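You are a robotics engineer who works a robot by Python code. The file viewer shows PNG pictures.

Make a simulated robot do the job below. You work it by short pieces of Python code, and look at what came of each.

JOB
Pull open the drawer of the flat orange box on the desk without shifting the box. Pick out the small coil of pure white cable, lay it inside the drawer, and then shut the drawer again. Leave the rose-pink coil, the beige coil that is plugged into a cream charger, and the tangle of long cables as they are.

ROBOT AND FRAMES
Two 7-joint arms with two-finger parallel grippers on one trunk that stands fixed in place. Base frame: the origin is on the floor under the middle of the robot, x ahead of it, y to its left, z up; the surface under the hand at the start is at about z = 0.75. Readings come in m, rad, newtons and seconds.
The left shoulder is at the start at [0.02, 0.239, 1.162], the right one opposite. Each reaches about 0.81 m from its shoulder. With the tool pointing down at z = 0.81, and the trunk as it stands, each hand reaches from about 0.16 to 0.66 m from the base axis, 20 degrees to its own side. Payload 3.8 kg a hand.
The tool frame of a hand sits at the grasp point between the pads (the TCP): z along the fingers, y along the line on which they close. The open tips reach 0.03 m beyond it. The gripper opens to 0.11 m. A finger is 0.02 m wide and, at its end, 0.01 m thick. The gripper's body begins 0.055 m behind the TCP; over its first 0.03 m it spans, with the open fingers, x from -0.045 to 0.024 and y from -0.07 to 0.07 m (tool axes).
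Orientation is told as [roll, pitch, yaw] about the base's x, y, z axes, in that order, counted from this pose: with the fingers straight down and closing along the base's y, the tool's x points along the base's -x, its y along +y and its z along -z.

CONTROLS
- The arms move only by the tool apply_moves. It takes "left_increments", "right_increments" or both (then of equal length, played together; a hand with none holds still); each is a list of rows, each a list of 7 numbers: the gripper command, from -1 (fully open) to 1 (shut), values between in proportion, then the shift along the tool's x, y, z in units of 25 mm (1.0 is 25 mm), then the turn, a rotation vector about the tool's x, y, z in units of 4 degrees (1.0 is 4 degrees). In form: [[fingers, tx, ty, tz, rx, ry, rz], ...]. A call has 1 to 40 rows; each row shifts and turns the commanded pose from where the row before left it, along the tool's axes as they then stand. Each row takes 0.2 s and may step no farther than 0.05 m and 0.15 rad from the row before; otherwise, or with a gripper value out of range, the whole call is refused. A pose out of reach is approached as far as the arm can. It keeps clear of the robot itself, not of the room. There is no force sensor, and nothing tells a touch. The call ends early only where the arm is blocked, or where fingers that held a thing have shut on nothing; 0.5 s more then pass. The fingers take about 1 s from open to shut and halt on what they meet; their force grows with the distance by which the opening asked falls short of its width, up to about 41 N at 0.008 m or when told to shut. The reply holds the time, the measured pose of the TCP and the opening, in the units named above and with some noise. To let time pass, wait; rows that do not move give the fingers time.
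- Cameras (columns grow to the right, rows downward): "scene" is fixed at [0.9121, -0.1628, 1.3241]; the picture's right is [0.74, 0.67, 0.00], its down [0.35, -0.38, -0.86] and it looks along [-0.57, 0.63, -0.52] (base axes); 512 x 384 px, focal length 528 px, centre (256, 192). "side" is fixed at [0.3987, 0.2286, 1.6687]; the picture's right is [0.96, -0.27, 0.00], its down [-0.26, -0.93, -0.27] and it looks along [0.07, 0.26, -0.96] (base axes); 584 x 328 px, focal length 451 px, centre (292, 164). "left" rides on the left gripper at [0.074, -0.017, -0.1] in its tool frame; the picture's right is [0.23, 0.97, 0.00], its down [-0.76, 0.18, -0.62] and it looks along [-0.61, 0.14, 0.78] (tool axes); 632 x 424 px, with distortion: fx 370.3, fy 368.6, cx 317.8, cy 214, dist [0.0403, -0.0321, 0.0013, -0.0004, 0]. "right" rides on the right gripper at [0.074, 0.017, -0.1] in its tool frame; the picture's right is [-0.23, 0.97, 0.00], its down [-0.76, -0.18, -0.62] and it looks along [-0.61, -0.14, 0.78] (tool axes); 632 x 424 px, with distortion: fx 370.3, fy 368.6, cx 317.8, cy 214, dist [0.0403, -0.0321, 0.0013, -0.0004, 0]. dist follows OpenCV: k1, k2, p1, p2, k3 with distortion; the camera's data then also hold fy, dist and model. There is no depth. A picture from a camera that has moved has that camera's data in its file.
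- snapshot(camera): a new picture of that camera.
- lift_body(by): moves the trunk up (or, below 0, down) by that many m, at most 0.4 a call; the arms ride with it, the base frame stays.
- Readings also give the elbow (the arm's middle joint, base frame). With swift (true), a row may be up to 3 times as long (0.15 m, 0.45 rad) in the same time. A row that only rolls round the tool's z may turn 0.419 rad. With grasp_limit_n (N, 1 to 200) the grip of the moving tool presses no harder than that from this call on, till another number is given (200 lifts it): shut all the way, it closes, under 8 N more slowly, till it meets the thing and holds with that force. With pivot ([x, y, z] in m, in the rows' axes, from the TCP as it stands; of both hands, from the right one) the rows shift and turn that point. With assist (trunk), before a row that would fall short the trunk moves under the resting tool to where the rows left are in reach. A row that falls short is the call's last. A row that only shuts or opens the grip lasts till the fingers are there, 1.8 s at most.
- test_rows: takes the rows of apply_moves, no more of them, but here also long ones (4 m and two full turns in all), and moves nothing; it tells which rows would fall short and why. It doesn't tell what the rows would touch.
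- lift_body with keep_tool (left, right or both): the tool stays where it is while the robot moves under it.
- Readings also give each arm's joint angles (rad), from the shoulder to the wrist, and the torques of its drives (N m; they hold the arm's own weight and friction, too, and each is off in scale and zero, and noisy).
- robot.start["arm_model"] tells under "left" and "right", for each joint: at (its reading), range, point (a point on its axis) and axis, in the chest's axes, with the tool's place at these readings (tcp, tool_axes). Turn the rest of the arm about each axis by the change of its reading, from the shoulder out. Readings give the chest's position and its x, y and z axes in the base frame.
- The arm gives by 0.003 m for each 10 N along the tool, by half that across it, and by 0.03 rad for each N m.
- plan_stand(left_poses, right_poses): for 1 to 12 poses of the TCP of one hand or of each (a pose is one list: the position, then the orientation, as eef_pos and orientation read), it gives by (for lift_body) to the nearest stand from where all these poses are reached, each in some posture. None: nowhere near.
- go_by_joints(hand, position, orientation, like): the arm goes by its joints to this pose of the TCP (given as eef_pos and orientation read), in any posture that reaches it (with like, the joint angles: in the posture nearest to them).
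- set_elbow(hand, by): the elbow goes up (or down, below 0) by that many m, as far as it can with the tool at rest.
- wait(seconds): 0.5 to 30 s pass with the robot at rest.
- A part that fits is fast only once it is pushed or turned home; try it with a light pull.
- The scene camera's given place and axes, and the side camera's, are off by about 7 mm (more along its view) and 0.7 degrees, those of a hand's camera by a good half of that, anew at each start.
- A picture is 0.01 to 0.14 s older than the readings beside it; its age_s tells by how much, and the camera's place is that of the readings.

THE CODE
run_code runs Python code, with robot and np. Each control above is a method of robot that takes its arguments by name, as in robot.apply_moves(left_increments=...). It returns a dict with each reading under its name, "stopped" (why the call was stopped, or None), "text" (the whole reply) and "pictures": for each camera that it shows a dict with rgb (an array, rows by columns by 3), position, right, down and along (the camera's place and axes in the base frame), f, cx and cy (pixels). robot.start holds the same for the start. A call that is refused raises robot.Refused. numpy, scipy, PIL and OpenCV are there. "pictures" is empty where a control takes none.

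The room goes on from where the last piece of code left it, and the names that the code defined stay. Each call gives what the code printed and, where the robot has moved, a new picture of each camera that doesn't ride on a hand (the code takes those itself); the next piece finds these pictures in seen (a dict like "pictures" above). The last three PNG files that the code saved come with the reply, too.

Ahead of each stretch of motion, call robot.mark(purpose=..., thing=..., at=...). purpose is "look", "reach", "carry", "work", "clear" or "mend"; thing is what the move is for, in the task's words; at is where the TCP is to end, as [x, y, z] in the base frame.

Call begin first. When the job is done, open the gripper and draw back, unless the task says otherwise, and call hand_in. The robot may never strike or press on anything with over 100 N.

Request:
begin()

```text
The code runs in /workdir/runs/start0.
time: 0.0
left_eef_pos: [0.3387, 0.4989, 1.01]
left_orientation: [0.0, 0.001, -0.001]
left_finger_gap: 0.11
left_joint angles: [0.075, 1.737, -0.089, 1.883, 1.723, -1.506, 0.295]
left_joint torques: [4.55, 18.49, 5.51, -0.2, -0.08, -0.07, -0.06]
left_elbow: [0.0455, 0.5555, 1.2111]
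right_eef_pos: [0.4182, 0.044, 0.983]
right_orientation: [0.001, -0.001, 0.0]
right_finger_gap: 0.1099
right_joint angles: [1.45, 0.099, -1.388, 1.525, -1.7, 1.735, -1.737]
right_joint torques: [16.5, -1.02, 6.39, 1.55, 0.03, 0.03, -0.17]
right_elbow: [0.341, -0.2411, 1.1306]
trunk travel left (down, up): [-0.259, 0.311]
chest position: [-0.001, -0.0001, 1.1624]
chest axes: [[1.0, 0.0, 0.0], [0.0, 1.0, 0.0], [0.0, 0.0, 1.0]]
at 0 s; pictures: scene, side
```

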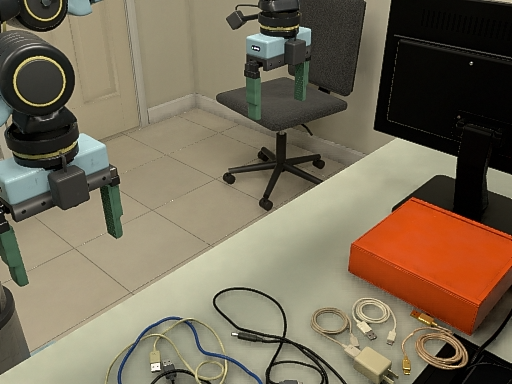

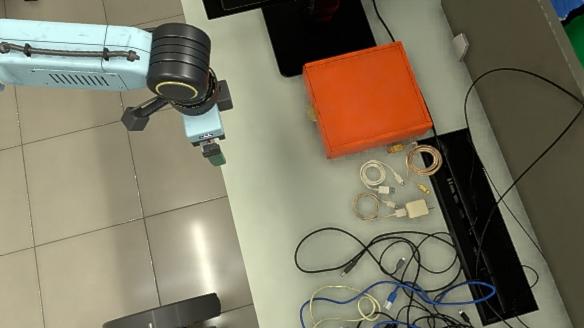

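```python
from PIL import Image
import cv2
print(robot.start.keys())
print(robot.start['text'])
P=robot.start['pictures']
for k,v in P.items():
    print(k,{a:b for a,b in v.items() if a!='rgb'})
def up(pic,name,box=None,s=3):
    im=Image.fromarray(np.asarray(pic['rgb']).astype(np.uint8))
    if box: im=im.crop(box)
    im=im.resize((int(im.width*s),int(im.height*s)),Image.LANCZOS); im.save(name)
up(P['side'],'a.png',(270,20,490,240),5)
up(P['scene'],'b.png',(290,170,512,384),5)
r=robot.snapshot(camera='left'); print(r.keys())
up(r['pictures']['left'],'c.png',None,2)
L0=r['pictures']['left']
print({a:b for a,b in L0.items() if a!='rgb'})
```

```text
dict_keys(['stopped', 'text', 'time', 'left_eef_pos', 'left_orientation', 'left_finger_gap', 'left_joint angles', 'left_joint torques', 'left_elbow', 'right_eef_pos', 'right_orientation', 'right_finger_gap', 'right_joint angles', 'right_joint torques', 'right_elbow', 'trunk travel left (down, up)', 'chest position', 'chest axes', 'pictures', 'arm_model'])
time: 0.0
left_eef_pos: [0.3387, 0.4989, 1.01]
left_orientation: [0.0, 0.001, -0.001]
left_finger_gap: 0.11
left_joint angles: [0.075, 1.737, -0.089, 1.883, 1.723, -1.506, 0.295]
left_joint torques: [4.55, 18.49, 5.51, -0.2, -0.08, -0.07, -0.06]
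left_elbow: [0.0455, 0.5555, 1.2111]
right_eef_pos: [0.4182, 0.044, 0.983]
right_orientation: [0.001, -0.001, 0.0]
right_finger_gap: 0.1099
right_joint angles: [1.45, 0.099, -1.388, 1.525, -1.7, 1.735, -1.737]
right_joint torques: [16.5, -1.02, 6.39, 1.55, 0.03, 0.03, -0.17]
right_elbow: [0.341, -0.2411, 1.1306]
trunk travel left (down, up): [-0.259, 0.311]
chest position: [-0.001, -0.0001, 1.1624]
chest axes: [[1.0, 0.0, 0.0], [0.0, 1.0, 0.0], [0.0, 0.0, 1.0]]
scene {'position': array([ 0.9121, -0.1628,  1.3241]), 'right': array([0.7408, 0.6718, 0.    ]), 'down': array([ 0.3477, -0.3834, -0.8556]), 'along': array([-0.5748,  0.6338, -0.5176]), 'f': 527.5, 'cx': 256.0, 'cy': 192.0, 'age_s': 0.037}
right {'position': array([0.346 , 0.0591, 1.0803]), 'right': array([0.2282, 0.9736, 0.0011]), 'down': array([ 0.761 , -0.1791,  0.6236]), 'along': array([ 0.6073, -0.1415, -0.7818]), 'f': 370.3, 'cx': 317.8, 'cy': 214.0, 'fy': 368.6, 'dist': array([ 0.0403, -0.0321,  0.0013, -0.0004,  0.    ]), 'model': 'radial', 'age_s': 0.048}
left {'position': array([0.2651, 0.4828, 1.1091]), 'right': array([-2.276e-01,  9.738e-01,  4.000e-04]), 'down': array([0.7613, 0.1777, 0.6236]), 'along': array([ 0.6071,  0.1422, -0.7817]), 'f': 370.3, 'cx': 317.8, 'cy': 214.0, 'fy': 368.6, 'dist': array([ 0.0403, -0.0321,  0.0013, -0.0004,  0.    ]), 'model': 'radial', 'age_s': 0.031}
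side {'position': array([0.3987, 0.2286, 1.6687]), 'right': array([ 0.9642, -0.2651,  0.    ]), 'down': array([-0.2554, -0.929 , -0.2677]), 'along': array([ 0.071 ,  0.2581, -0.9635]), 'f': 450.6, 'cx': 292.0, 'cy': 164.0, 'age_s': 0.036}
dict_keys(['stopped', 'text', 'taken', 'pictures'])
{'position': array([0.2651, 0.4828, 1.1091]), 'right': array([-2.276e-01,  9.738e-01,  4.000e-04]), 'down': array([0.7613, 0.1777, 0.6236]), 'along': array([ 0.6071,  0.1422, -0.7817]), 'f': 370.3, 'cx': 317.8, 'cy': 214.0, 'fy': 368.6, 'dist': array([ 0.0403, -0.0321,  0.0013, -0.0004,  0.    ]), 'model': 'radial', 'age_s': 0.031}
at 0 s; pictures: a.png, b.png, c.png
```

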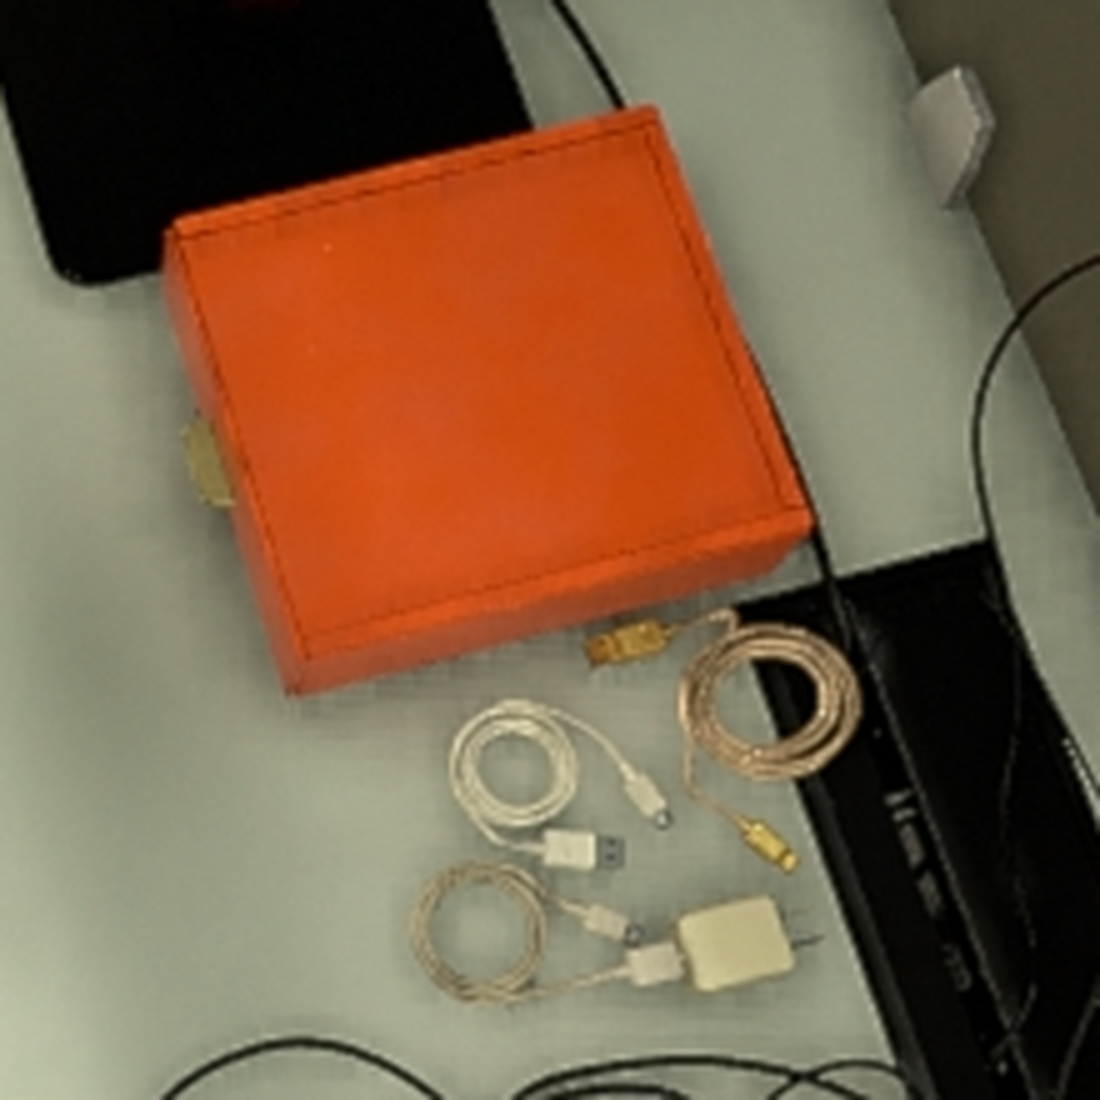

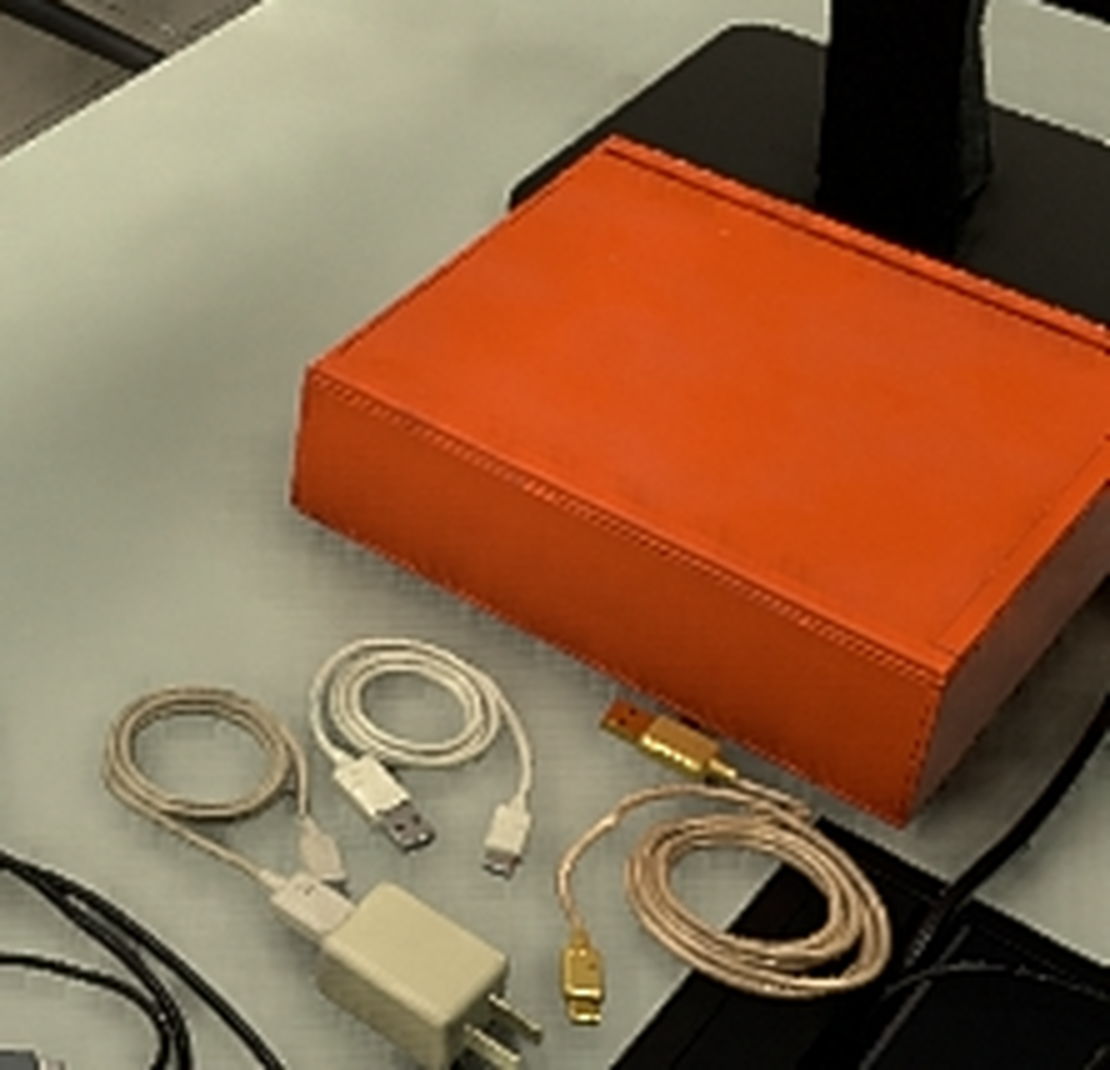

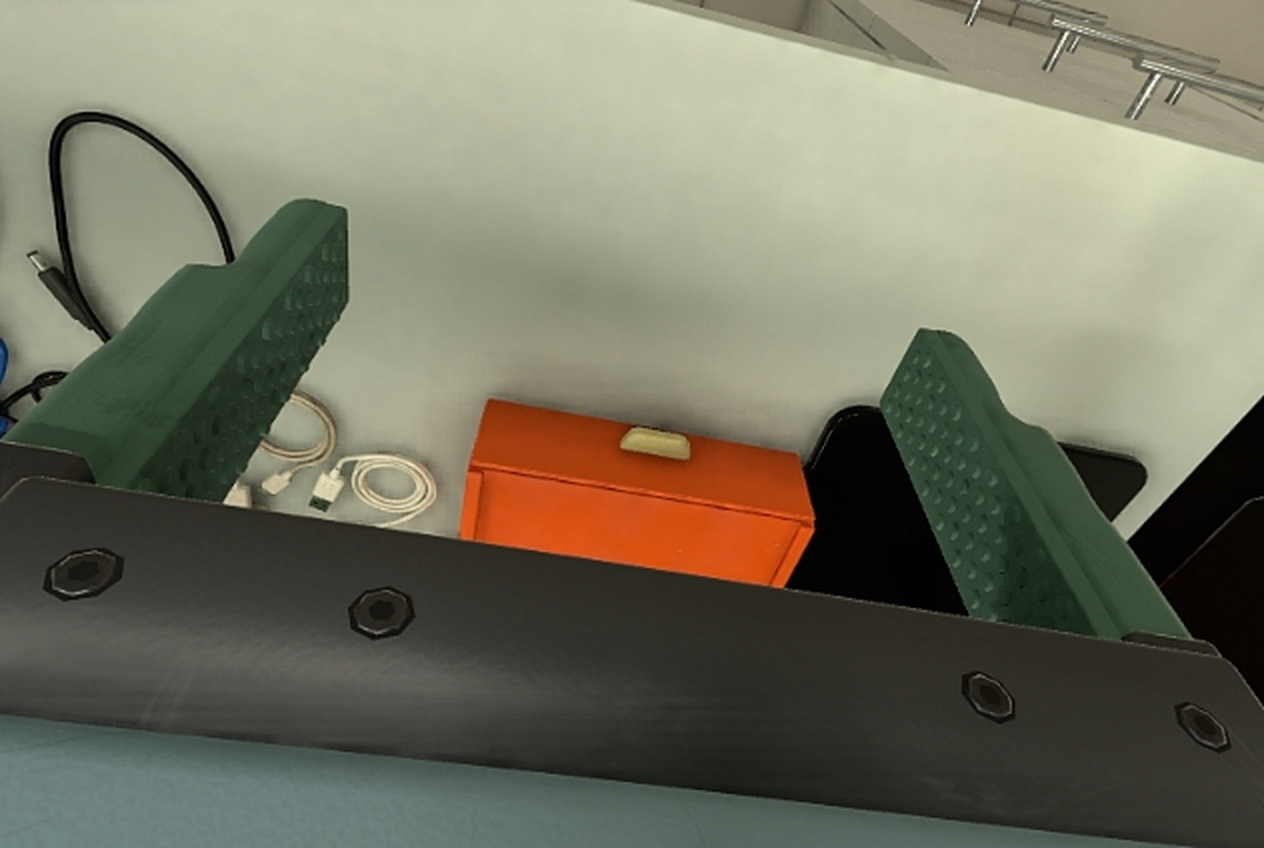

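```python
R0=robot.snapshot(camera='right')['pictures']['right']
up(R0,'a.png',None,2)
up(L0,'b.png',(210,180,430,310),6)
up(P['side'],'c.png',None,2.5)
```

```text
at 0 s; pictures: a.png, b.png, c.png
```

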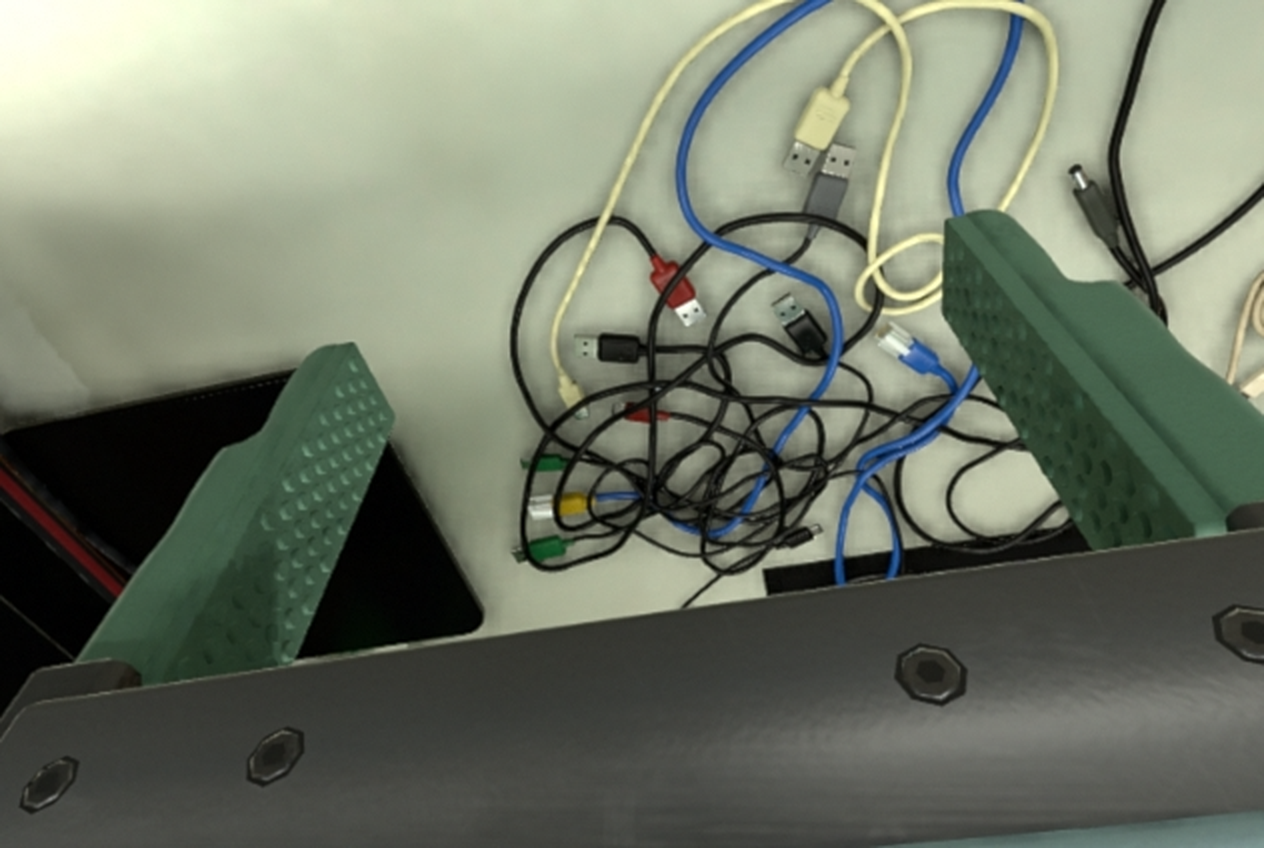

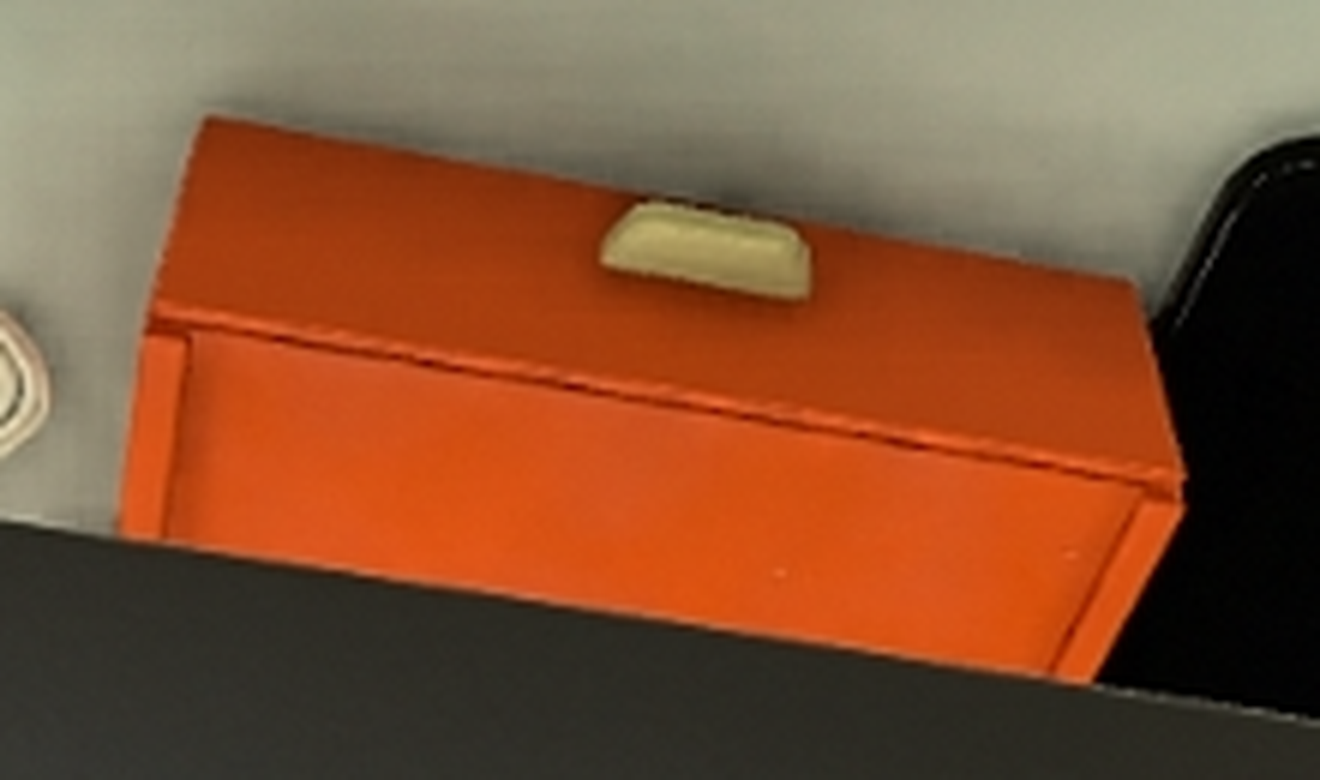

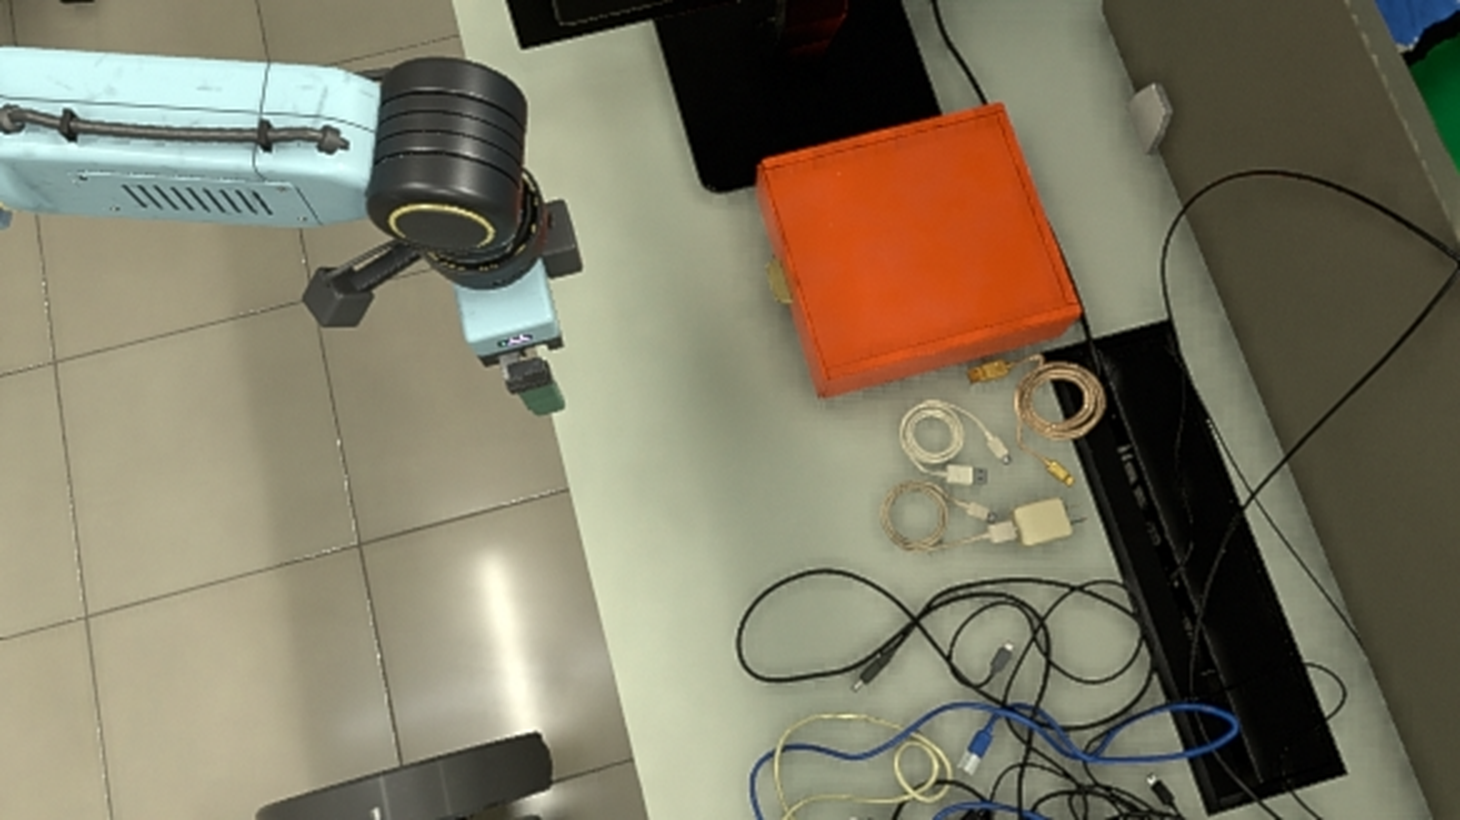

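```python
from scipy.spatial.transform import Rotation as Rot
np.set_printoptions(precision=4,suppress=True,linewidth=160)
def ray(pic,u,v):
    if 'dist' in pic:
        K=np.array([[pic['f'],0,pic['cx']],[0,pic['fy'],pic['cy']],[0,0,1.]])
        x,y=cv2.undistortPoints(np.array([[[u,v]]],float),K,np.array(pic['dist'],float))[0,0]
    else:
        x=(u-pic['cx'])/pic['f']; y=(v-pic['cy'])/pic['f']
    d=np.array(pic['along'])+x*np.array(pic['right'])+y*np.array(pic['down'])
    return np.array(pic['position']),d/np.linalg.norm(d)
def onz(pic,u,v,z):
    o,d=ray(pic,u,v); return o+d*(z-o[2])/d[2]
def proj(pic,p):
    q=np.array(p)-pic['position']; c=np.array([q@pic['right'],q@pic['down'],q@pic['along']])
    if 'dist' in pic:
        K=np.array([[pic['f'],0,pic['cx']],[0,pic['fy'],pic['cy']],[0,0,1.]])
        return cv2.projectPoints(c[None],np.zeros(3),np.zeros(3),K,np.array(pic['dist'],float))[0][0,0]
    return np.array([pic['cx']+pic['f']*c[0]/c[2],pic['cy']+pic['f']*c[1]/c[2]])
def tri(*obs):
    A=np.zeros((3,3));b=np.zeros(3);rs=[]
    for pic,u,v in obs:
        o,d=ray(pic,u,v);M=np.eye(3)-np.outer(d,d);A+=M;b+=M@o;rs.append((o,M))
    p=np.linalg.solve(A,b)
    return p,[round(float(np.linalg.norm(M@(p-o))),4) for o,M in rs]
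S0=P['side'];C0=P['scene']
s=lambda x,y:(S0,270+x/5,20+y/5)
c=lambda x,y:(C0,290+x/5,170+y/5)
l=lambda x,y:(L0,210+x/6,180+y/6)
l2=lambda x,y:(L0,x/2,y/2)
print('front right bottom',tri(s(288,695),c(293,503),l(208,117)))
print('front right top',tri(s(292,650),c(308,370),l(153,305)))
print('front left top',tri(s(170,222),c(610,137),l(1185,478)))
print('back right top',tri(s(812,515),c(950,675)))
print('back right bottom',tri(s(772,572),c(903,826)))
print('speck',tri(s(328,246),c(723,232),l(1070,553)))
print('white usb tip',tri(s(622,851),c(420,843),l2(318,509)))
print('white coil c',tri(s(513,768),c(412,707),l2(392,485)))
print('beige coil c',tri(s(480,932),c(203,752)))
print('barrel',tri((S0,857/2.5,686/2.5),(C0,233,335),l2(33,253),(R0,1075/2,170/2)))
for z in (0.75,0.77,0.78,0.79):
    print(z,'handle side',onz(*s(185,428),z),onz(*s(207,500),z),onz(*s(203,412),z),onz(*s(233,505),z))
    print(z,'handle left',onz(*l(795,230),z),onz(*l(640,205),z),onz(*l(810,300),z),onz(*l(600,262),z))
print('bottom',onz(*l(208,117),.75),onz(*l(1133,283),.75))
```

```text
front right bottom (array([0.5498, 0.4639, 0.7398]), [0.0072, 0.0068, 0.007])
front right top (array([0.549 , 0.4643, 0.798 ]), [0.0097, 0.0074, 0.0086])
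front left top (array([0.5534, 0.6674, 0.7939]), [0.0071, 0.0055, 0.0057])
back right top (array([0.7695, 0.473 , 0.7901]), [0.0018, 0.0018])
back right bottom (array([0.7689, 0.4695, 0.7312]), [0.0027, 0.0027])
speck (array([0.6102, 0.6578, 0.7733]), [0.0075, 0.0074, 0.0068])
white usb tip (array([0.6654, 0.3596, 0.7427]), [0.008, 0.0058, 0.0064])
white coil c (array([0.6332, 0.4071, 0.7411]), [0.0078, 0.0059, 0.006])
beige coil c (array([0.5959, 0.3517, 0.7326]), [0.0038, 0.0038])
barrel (array([0.5068, 0.2244, 0.7441]), [0.0055, 0.0074, 0.0088, 0.0006])
0.75 handle side [0.5334 0.5943 0.75  ] [0.5334 0.5593 0.75  ] [0.5431 0.5994 0.75  ] [0.5437 0.5541 0.75  ]
0.75 handle left [0.5437 0.5798 0.75  ] [0.5446 0.5468 0.75  ] [0.5618 0.5882 0.75  ] [0.5616 0.5421 0.75  ]
0.77 handle side [0.5305 0.5863 0.77  ] [0.5305 0.5521 0.77  ] [0.54   0.5914 0.77  ] [0.5405 0.547  0.77  ]
0.77 handle left [0.5282 0.5744 0.77  ] [0.529  0.5432 0.77  ] [0.5452 0.5823 0.77  ] [0.5451 0.5388 0.77  ]
0.78 handle side [0.529  0.5823 0.78  ] [0.529  0.5485 0.78  ] [0.5384 0.5873 0.78  ] [0.5389 0.5434 0.78  ]
0.78 handle left [0.5205 0.5717 0.78  ] [0.5212 0.5415 0.78  ] [0.537  0.5794 0.78  ] [0.5368 0.5371 0.78  ]
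0.79 handle side [0.5276 0.5783 0.79  ] [0.5275 0.5449 0.79  ] [0.5368 0.5833 0.79  ] [0.5374 0.5399 0.79  ]
0.79 handle left [0.5127 0.569  0.79  ] [0.5134 0.5397 0.79  ] [0.5287 0.5764 0.79  ] [0.5285 0.5355 0.79  ]
bottom [0.5421 0.4575 0.75  ] [0.5415 0.6536 0.75  ]
at 0 s; pictures: none, as the robot has not moved
```

```python
from PIL import ImageDraw
R00=np.diag([-1.,1,-1])
def Rm(rpy): return Rot.from_euler('xyz',rpy).as_matrix()@R00
def rpy_of(R): return Rot.from_matrix(R@R00.T).as_euler('xyz')
st=robot.start
def fingerpts(pos,rpy,gap):
    R=Rm(rpy);out=[]
    for sy in(-1,1):
        for sx in (-1,1):
            for t in (0,0.01):
                out.append(np.array(pos)+R@np.array([sx*.01,sy*(gap/2+t),.03]))
    return out
def over(pic,pts,name,box=None,s=3,r=3):
    im=Image.fromarray(np.asarray(pic['rgb']).astype(np.uint8))
    if box is None: box=(0,0,im.width,im.height)
    im=im.crop(box); im=im.resize((int(im.width*s),int(im.height*s)),Image.LANCZOS)
    d=ImageDraw.Draw(im)
    for p in pts:
        u,v=proj(pic,p); x=(u-box[0])*s;y=(v-box[1])*s
        d.ellipse((x-r,y-r,x+r,y+r),outline=(255,0,255),width=2)
    im.save(name)
fl=fingerpts(st['left_eef_pos'],st['left_orientation'],.11);fr=fingerpts(st['right_eef_pos'],st['right_orientation'],.11)
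over(L0,fl,'a.png',None,2.4)
over(C0,fl+fr,'b.png',(0,0,340,310),4)
over(S0,fl,'c.png',(110,60,260,190),8)
print(st['arm_model']['left'])
print('monitor corner',tri((C0,374,129),(S0,209,19)))
print(robot.plan_stand(left_poses=[[0.533,0.56,0.785,0,0,0],[0.42,0.56,0.785,0,0,0],[0.633,0.407,0.77,0,0,0],[0.633,0.407,0.87,0,0,0],[0.49,0.56,0.87,0,0,0]]))
```

```text
{'at': [0.07418, 1.73608, -0.08971, 1.88304, 1.72316, -1.50657, 0.29461], 'range': [[-1.15192, 2.96706], [-0.40143, 2.56563], [-2.56563, 2.56563], [0.03491, 2.51327], [-2.86234, 2.86234], [-2.00713, 2.00713], [-3.00197, 3.00197]], 'point': [[0.02, 0.1698, 0.0], [0.02, 0.2388, 0.0], [0.0188, 0.3342, 0.0159], [0.0456, 0.5572, 0.0525], [0.1453, 0.5576, 0.0509], [0.3387, 0.4992, 0.0379], [0.3387, 0.4992, -0.0171]], 'axis': [[0.0, -1.0, 0.0], [0.9972, 0.0, 0.0741], [0.0122, -0.9864, -0.1641], [-0.0165, 0.1639, -0.9863], [-0.9552, 0.2889, 0.064], [-0.2895, -0.9572, -0.0004], [-0.0003, -0.0003, 1.0]], 'slides': [False, False, False, False, False, False, False], 'tcp': [0.3387, 0.4992, -0.1521], 'tool_axes': [[-1.0, -0.0008, -0.0003], [-0.0008, 1.0, 0.0003], [0.0003, 0.0003, -1.0]]}
monitor corner (array([0.3791, 0.8092, 0.8341]), [0.0051, 0.0051])
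{'stopped': None, 'text': 'by: None', 'by': None, 'pictures': {}}
at 0 s; pictures: scene, side, a.png, b.png, c.png
```

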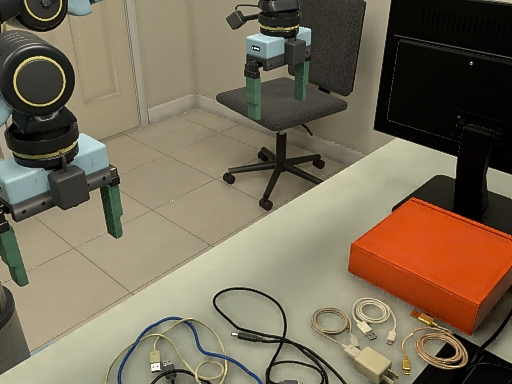

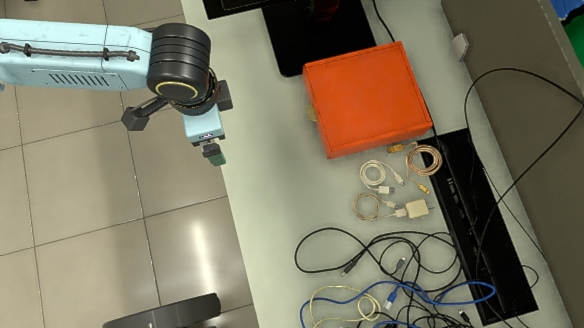

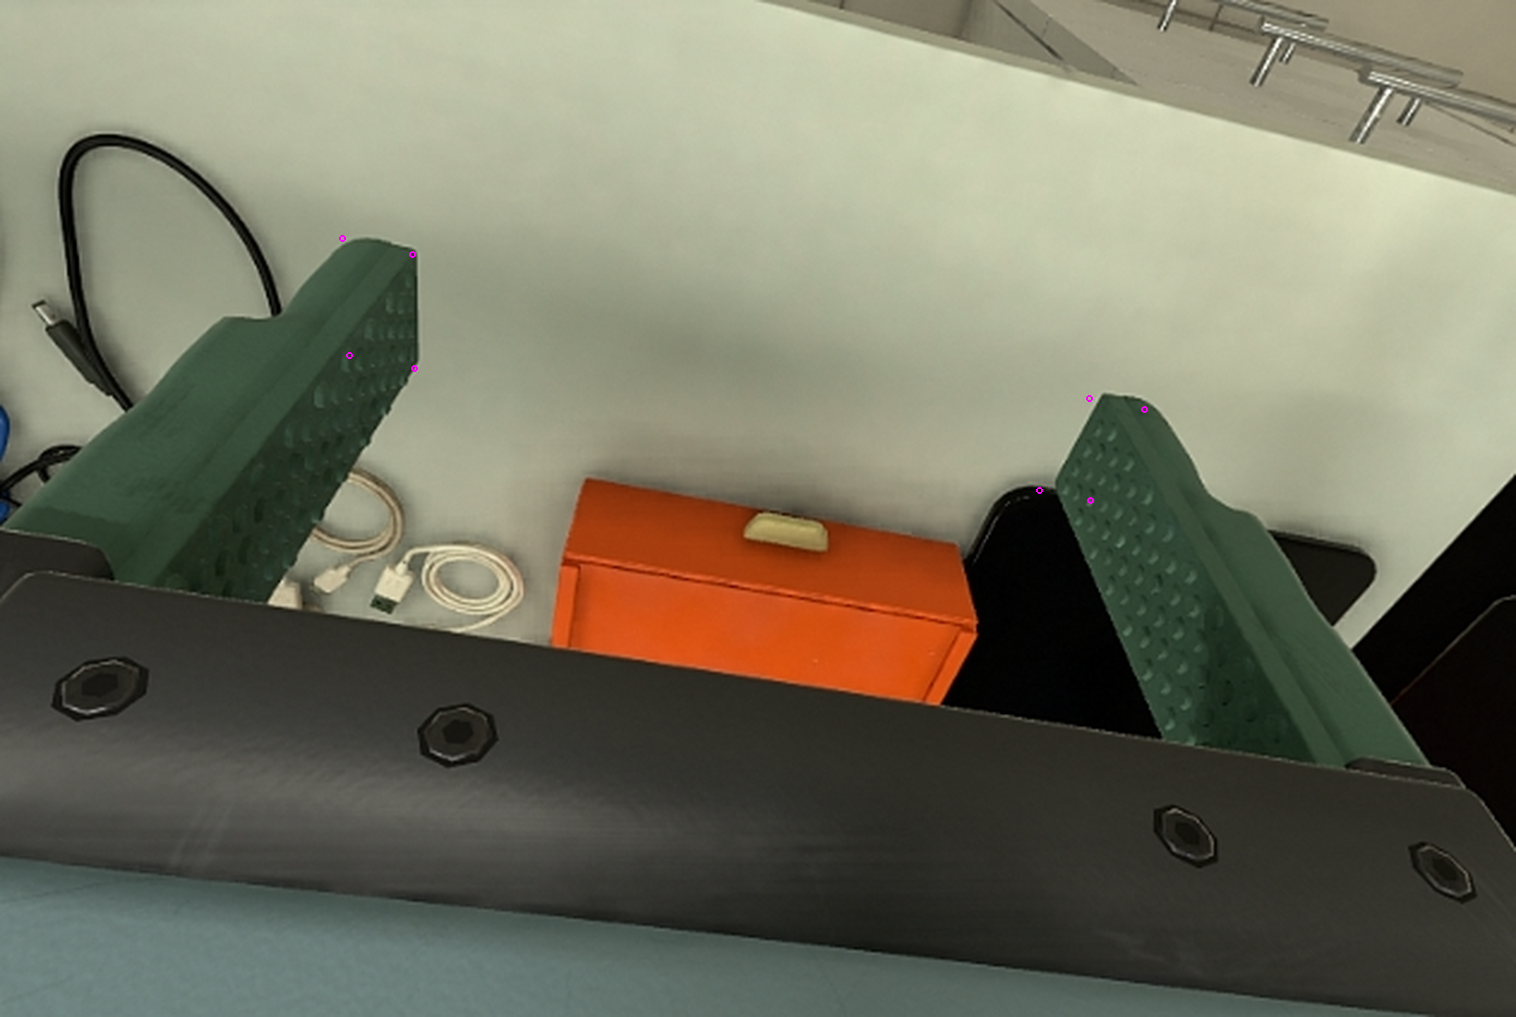

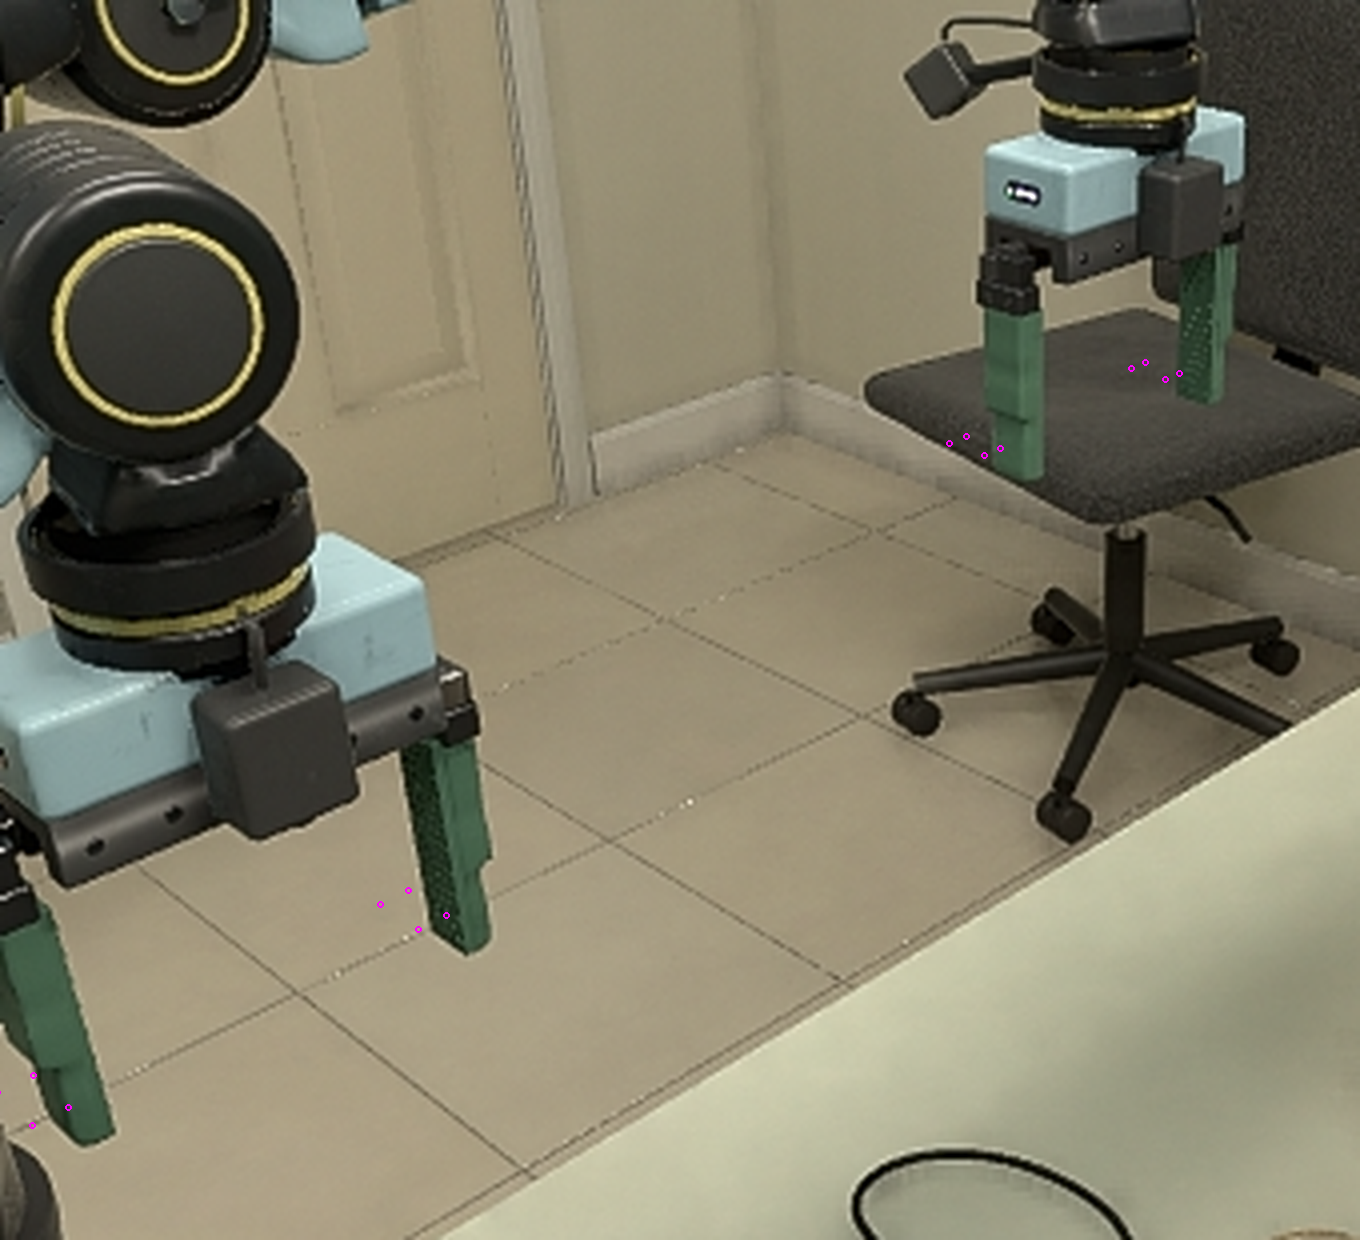

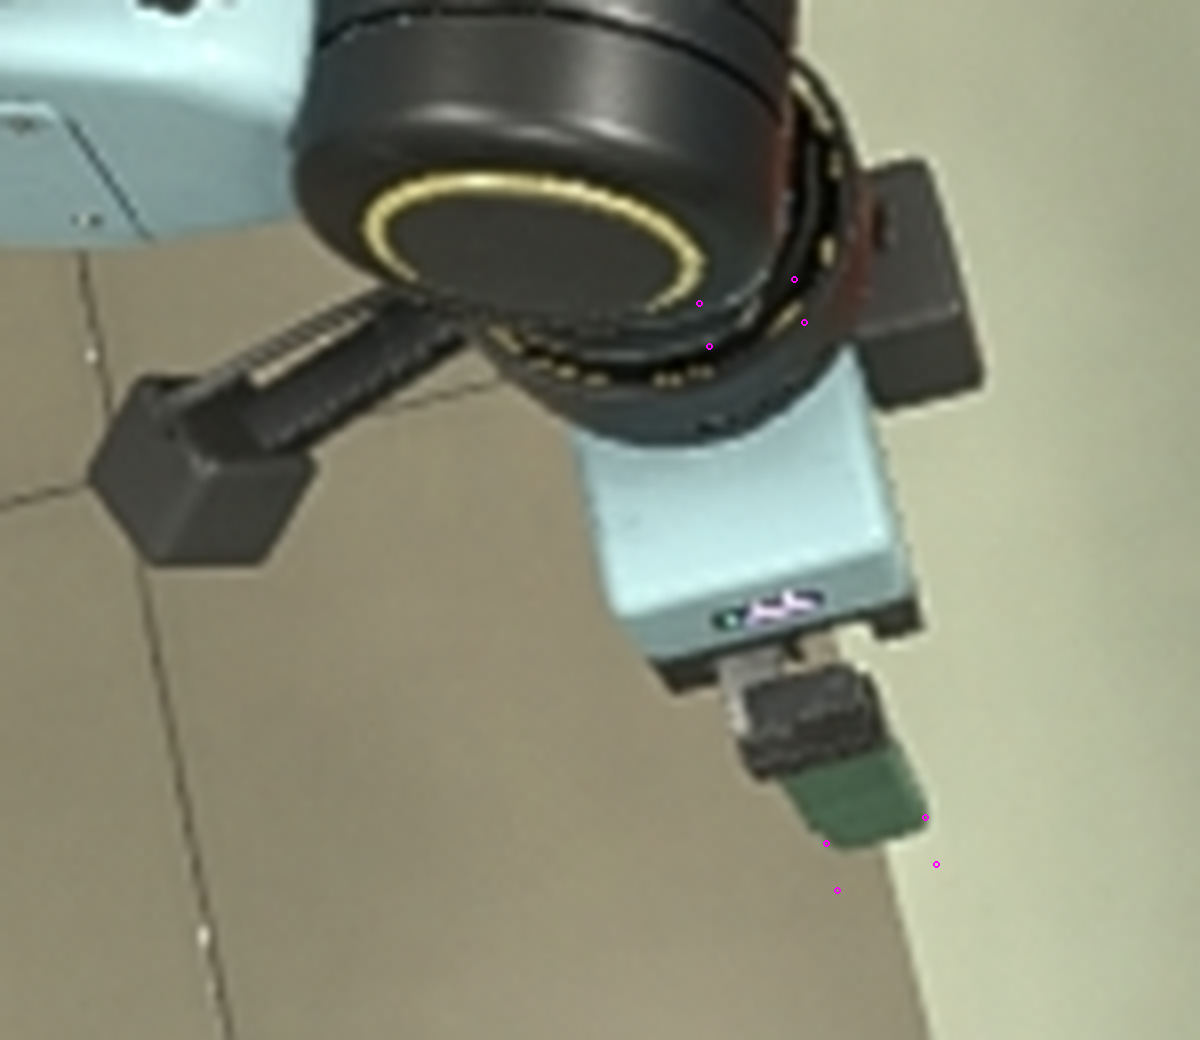

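```python
from scipy.optimize import least_squares
for p,n in((S0,'side'),(C0,'scene'),(L0,'left'),(R0,'right')): p['cam']=n
CAMS=['side','scene','left','right']
CAL={n:np.zeros(6) for n in CAMS}
def corr(pic,x=None):
    if x is None: x=CAL[pic['cam']]
    B=np.array([pic['right'],pic['down'],pic['along']]).T
    B2=B@Rot.from_rotvec(x[3:]).as_matrix()
    q=dict(pic); q['position']=np.array(pic['position'])+B@x[:3]; q['right'],q['down'],q['along']=B2.T
    return q
def tp(pos,rpy,v): return np.array(pos)+Rm(rpy)@np.array(v)
lp=lambda v:tp(st['left_eef_pos'],st['left_orientation'],v)
rp=lambda v:tp(st['right_eef_pos'],st['right_orientation'],v)
known=[((L0,417/2.4,251/2.4),lp([.01,-.055,.03]),2),((L0,419/2.4,364/2.4),lp([-.01,-.055,.03]),2),
((L0,1103/2.4,393/2.4),lp([.01,.055,.03]),2),((L0,1055/2.4,484/2.4),lp([-.01,.055,.03]),2),
((R0,354/2,342/2),rp([.01,-.055,.03]),2),((R0,396/2,416/2),rp([-.01,-.055,.03]),2),
((R0,944/2,220/2),rp([.01,.055,.03]),2),((R0,942/2,314/2),rp([-.01,.055,.03]),2),
((C0,1019/4,473/4),lp([0,-.06,.03]),1),((C0,1200/4,397/4),lp([0,.06,.03]),1),
((C0,461/4,937/4),rp([0,.06,.03]),1),((C0,82/4,1122/4),rp([0,-.06,.03]),1.5),
((S0,882/8,842/8),lp([0,-.064,.029]),1.5)]
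feats={
'frb':[s(288,695),c(293,503),l(208,117)],
'frt':[s(286,655),c(308,370),l(153,305)],
'flt':[s(168,228),c(604,140),l(1185,478)],
'brt':[s(812,515),c(950,675)],
'brb':[s(772,572),c(903,826)],
'speck':[s(328,246),c(723,232),l(1070,553)],
'speck2':[s(313,349),c(613,259),l(780,573)],
'usb':[s(622,851),c(420,843),l2(318,509)],
'wc':[s(513,768),c(412,707),l2(392,485)],
'bc':[s(480,932),c(203,752)],
'barrel':[(S0,857/2.5,686/2.5),(C0,233,335),l2(33,253),(R0,1075/2,170/2)],
'rj':[(S0,967/2.5,770/2.5),(R0,884/2,331/2)],
'yusb':[(C0,155,357),(R0,822/2,118/2)],
'mon':[(C0,374,129),(S0,209,19)],
'micro':[s(632,934),c(335,885),l2(265,490)],
}
def BA(feats,known,extra=None,verbose=True):
    names=list(feats)
    x0=np.concatenate([CAL[n] for n in CAMS]+[tri(*[(corr(p),u,v) for p,u,v in feats[k]])[0] for k in names])
    sig={'side':[.006,.006,.012]+[.010]*3,'scene':[.006,.006,.012]+[.010]*3,'left':[.003,.003,.006]+[.006]*3,'right':[.003,.003,.006]+[.006]*3}
    def res(x):
        cal={n:x[6*i:6*i+6] for i,n in enumerate(CAMS)};pts=dict(zip(names,x[24:].reshape(-1,3)));r=[];cache={}
        def cp(p):
            if id(p) not in cache: cache[id(p)]=corr(p,cal[p['cam']])
            return cache[id(p)]
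        for n in CAMS: r+=list(cal[n]/sig[n])
        for (p,u,v),X,sg in known: r+=list((proj(cp(p),X)-[u,v])/sg)
        for k in names:
            for p,u,v in feats[k]: r+=list((proj(cp(p),pts[k])-[u,v])/0.7)
        if extra: r+=list(extra(pts))
        return np.array(r)
    o=least_squares(res,x0,loss='soft_l1',x_scale=0.01)
    cov=np.linalg.inv(o.jac.T@o.jac);sd=np.sqrt(np.diag(cov))
    for i,n in enumerate(CAMS): CAL[n]=o.x[6*i:6*i+6]; print(n,CAL[n])
    pts=dict(zip(names,o.x[24:].reshape(-1,3)))
    for i,k in enumerate(names):
        if verbose: print(k,pts[k],'sd',sd[24+3*i:27+3*i],[np.round(proj(corr(p),pts[k])-[u,v],1).tolist() for p,u,v in feats[k]])
    print([np.round(proj(corr(p),X)-[u,v],1).tolist() for (p,u,v),X,sg in known])
    return pts
pts=BA(feats,known)
def oz(o,z): return onz(corr(o[0]),o[1],o[2],z)
def ctri(*obs): return tri(*[(corr(p),u,v) for p,u,v in obs])
print('handle',ctri(s(185,428),l(795,235)),ctri(s(207,500),l(640,212)),ctri(s(203,412),l(810,300)),ctri(s(233,505),l(600,262)))
AM=st['arm_model']['left']
def FK(q,chest=np.array([-0.001,0,1.1624])):
    R=np.eye(3);t=np.zeros(3);js=[]
    for i in range(7):
        p=np.array(AM['point'][i]);a=np.array(AM['axis'][i])
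        js.append(R@p+t+chest)
        Ri=Rot.from_rotvec(a*(q[i]-AM['at'][i])).as_matrix()
        t=t+R@(p-Ri@p);R=R@Ri
    return R@np.array(AM['tcp'])+t+chest,R@np.array(AM['tool_axes']).T,js
for pose in ([0.52,0.56,0.795,0,-0.436,0],[0.625,0.405,0.78,0,-0.35,0.2],[0.625,0.405,0.78,0,-0.26,0.2],[0.628,0.405,0.78,0,-0.17,0.2]):
    print(pose,robot.plan_stand(left_poses=[pose])['text'],Rm(pose[3:])[:,2])
```

```text
side [ 0.0036  0.0114  0.      0.0024 -0.002  -0.0059]
scene [ 0.0002 -0.0061 -0.0017  0.0051 -0.0204 -0.0056]
left [-0.0013  0.0003  0.0023 -0.0008 -0.0033  0.0042]
right [ 0.0002 -0.0025  0.0037  0.0007 -0.0002 -0.0023]
frb [0.5408 0.4556 0.753 ] sd [0.0015 0.0015 0.0019] [[0.0, -0.1], [-0.0, 0.0], [-0.0, -0.0]]
frt [0.5406 0.455  0.8099] sd [0.0015 0.0014 0.0017] [[2.6, 0.2], [-0.4, -0.2], [0.3, -0.1]]
flt [0.5405 0.6491 0.8109] sd [0.0017 0.002  0.0021] [[0.2, 0.1], [-0.2, 0.1], [0.2, 0.1]]
brt [0.7568 0.4575 0.8109] sd [0.0019 0.0027 0.0028] [[-0.2, 0.4], [0.3, -0.1]]
brb [0.7562 0.4542 0.7536] sd [0.002  0.0026 0.0029] [[0.0, -0.0], [-0.0, 0.0]]
speck [0.5933 0.6487 0.7838] sd [0.0023 0.0023 0.0033] [[-8.6, -3.0], [-0.4, 4.5], [-0.2, 0.5]]
speck2 [0.5831 0.5809 0.8109] sd [0.0017 0.0017 0.002 ] [[-0.2, -0.1], [0.3, -0.1], [-0.2, -0.1]]
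usb [0.6565 0.3542 0.7529] sd [0.0018 0.0017 0.0022] [[0.6, 0.2], [0.4, -0.5], [-0.1, -0.7]]
wc [0.6239 0.4009 0.7523] sd [0.0018 0.0017 0.0021] [[0.5, -0.2], [0.4, -0.3], [-0.3, -0.8]]
bc [0.5889 0.3384 0.7538] sd [0.0018 0.002  0.0026] [[0.2, -0.4], [-0.3, 0.1]]
barrel [0.5009 0.2191 0.7512] sd [0.0013 0.0013 0.0018] [[-1.1, 1.0], [0.2, 0.1], [0.1, 0.5], [0.0, -0.1]]
rj [0.5681 0.1379 0.7471] sd [0.003  0.0015 0.0047] [[-0.2, -0.1], [-0.1, 0.1]]
yusb [0.4527 0.1135 0.7546] sd [0.0012 0.001  0.002 ] [[-0.0, 0.0], [0.0, 0.0]]
mon [0.3735 0.7763 0.8596] sd [0.0024 0.0041 0.0035] [[0.1, -0.0], [-0.0, 0.1]]
micro [0.6477 0.3217 0.7531] sd [0.0017 0.0017 0.0021] [[-0.4, -0.3], [-0.4, 0.3], [0.0, 0.4]]
[[0.1, -1.2], [0.1, 0.4], [0.8, -0.3], [-0.7, 1.0], [0.0, -1.0], [1.0, 1.8], [-0.1, -1.7], [-0.5, 0.9], [0.1, -0.2], [-0.0, -0.2], [-0.3, -0.2], [0.6, 0.5], [109.1, 57.1]]
handle (array([0.5275, 0.5726, 0.7757]), [0.0018, 0.0018]) (array([0.5282, 0.5405, 0.7753]), [0.0002, 0.0002]) (array([0.5361, 0.5762, 0.7832]), [0.0004, 0.0004]) (array([0.5375, 0.5343, 0.7805]), [0.0004, 0.0004])
[0.52, 0.56, 0.795, 0, -0.436, 0] by: -0.2 [ 0.4223  0.     -0.9064]
[0.625, 0.405, 0.78, 0, -0.35, 0.2] by: -0.2 [ 0.3361  0.0681 -0.9394]
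[0.625, 0.405, 0.78, 0, -0.26, 0.2] by: -0.2 [ 0.252   0.0511 -0.9664]
[0.628, 0.405, 0.78, 0, -0.17, 0.2] by: None [ 0.1658  0.0336 -0.9856]
at 0 s; pictures: scene, side
```

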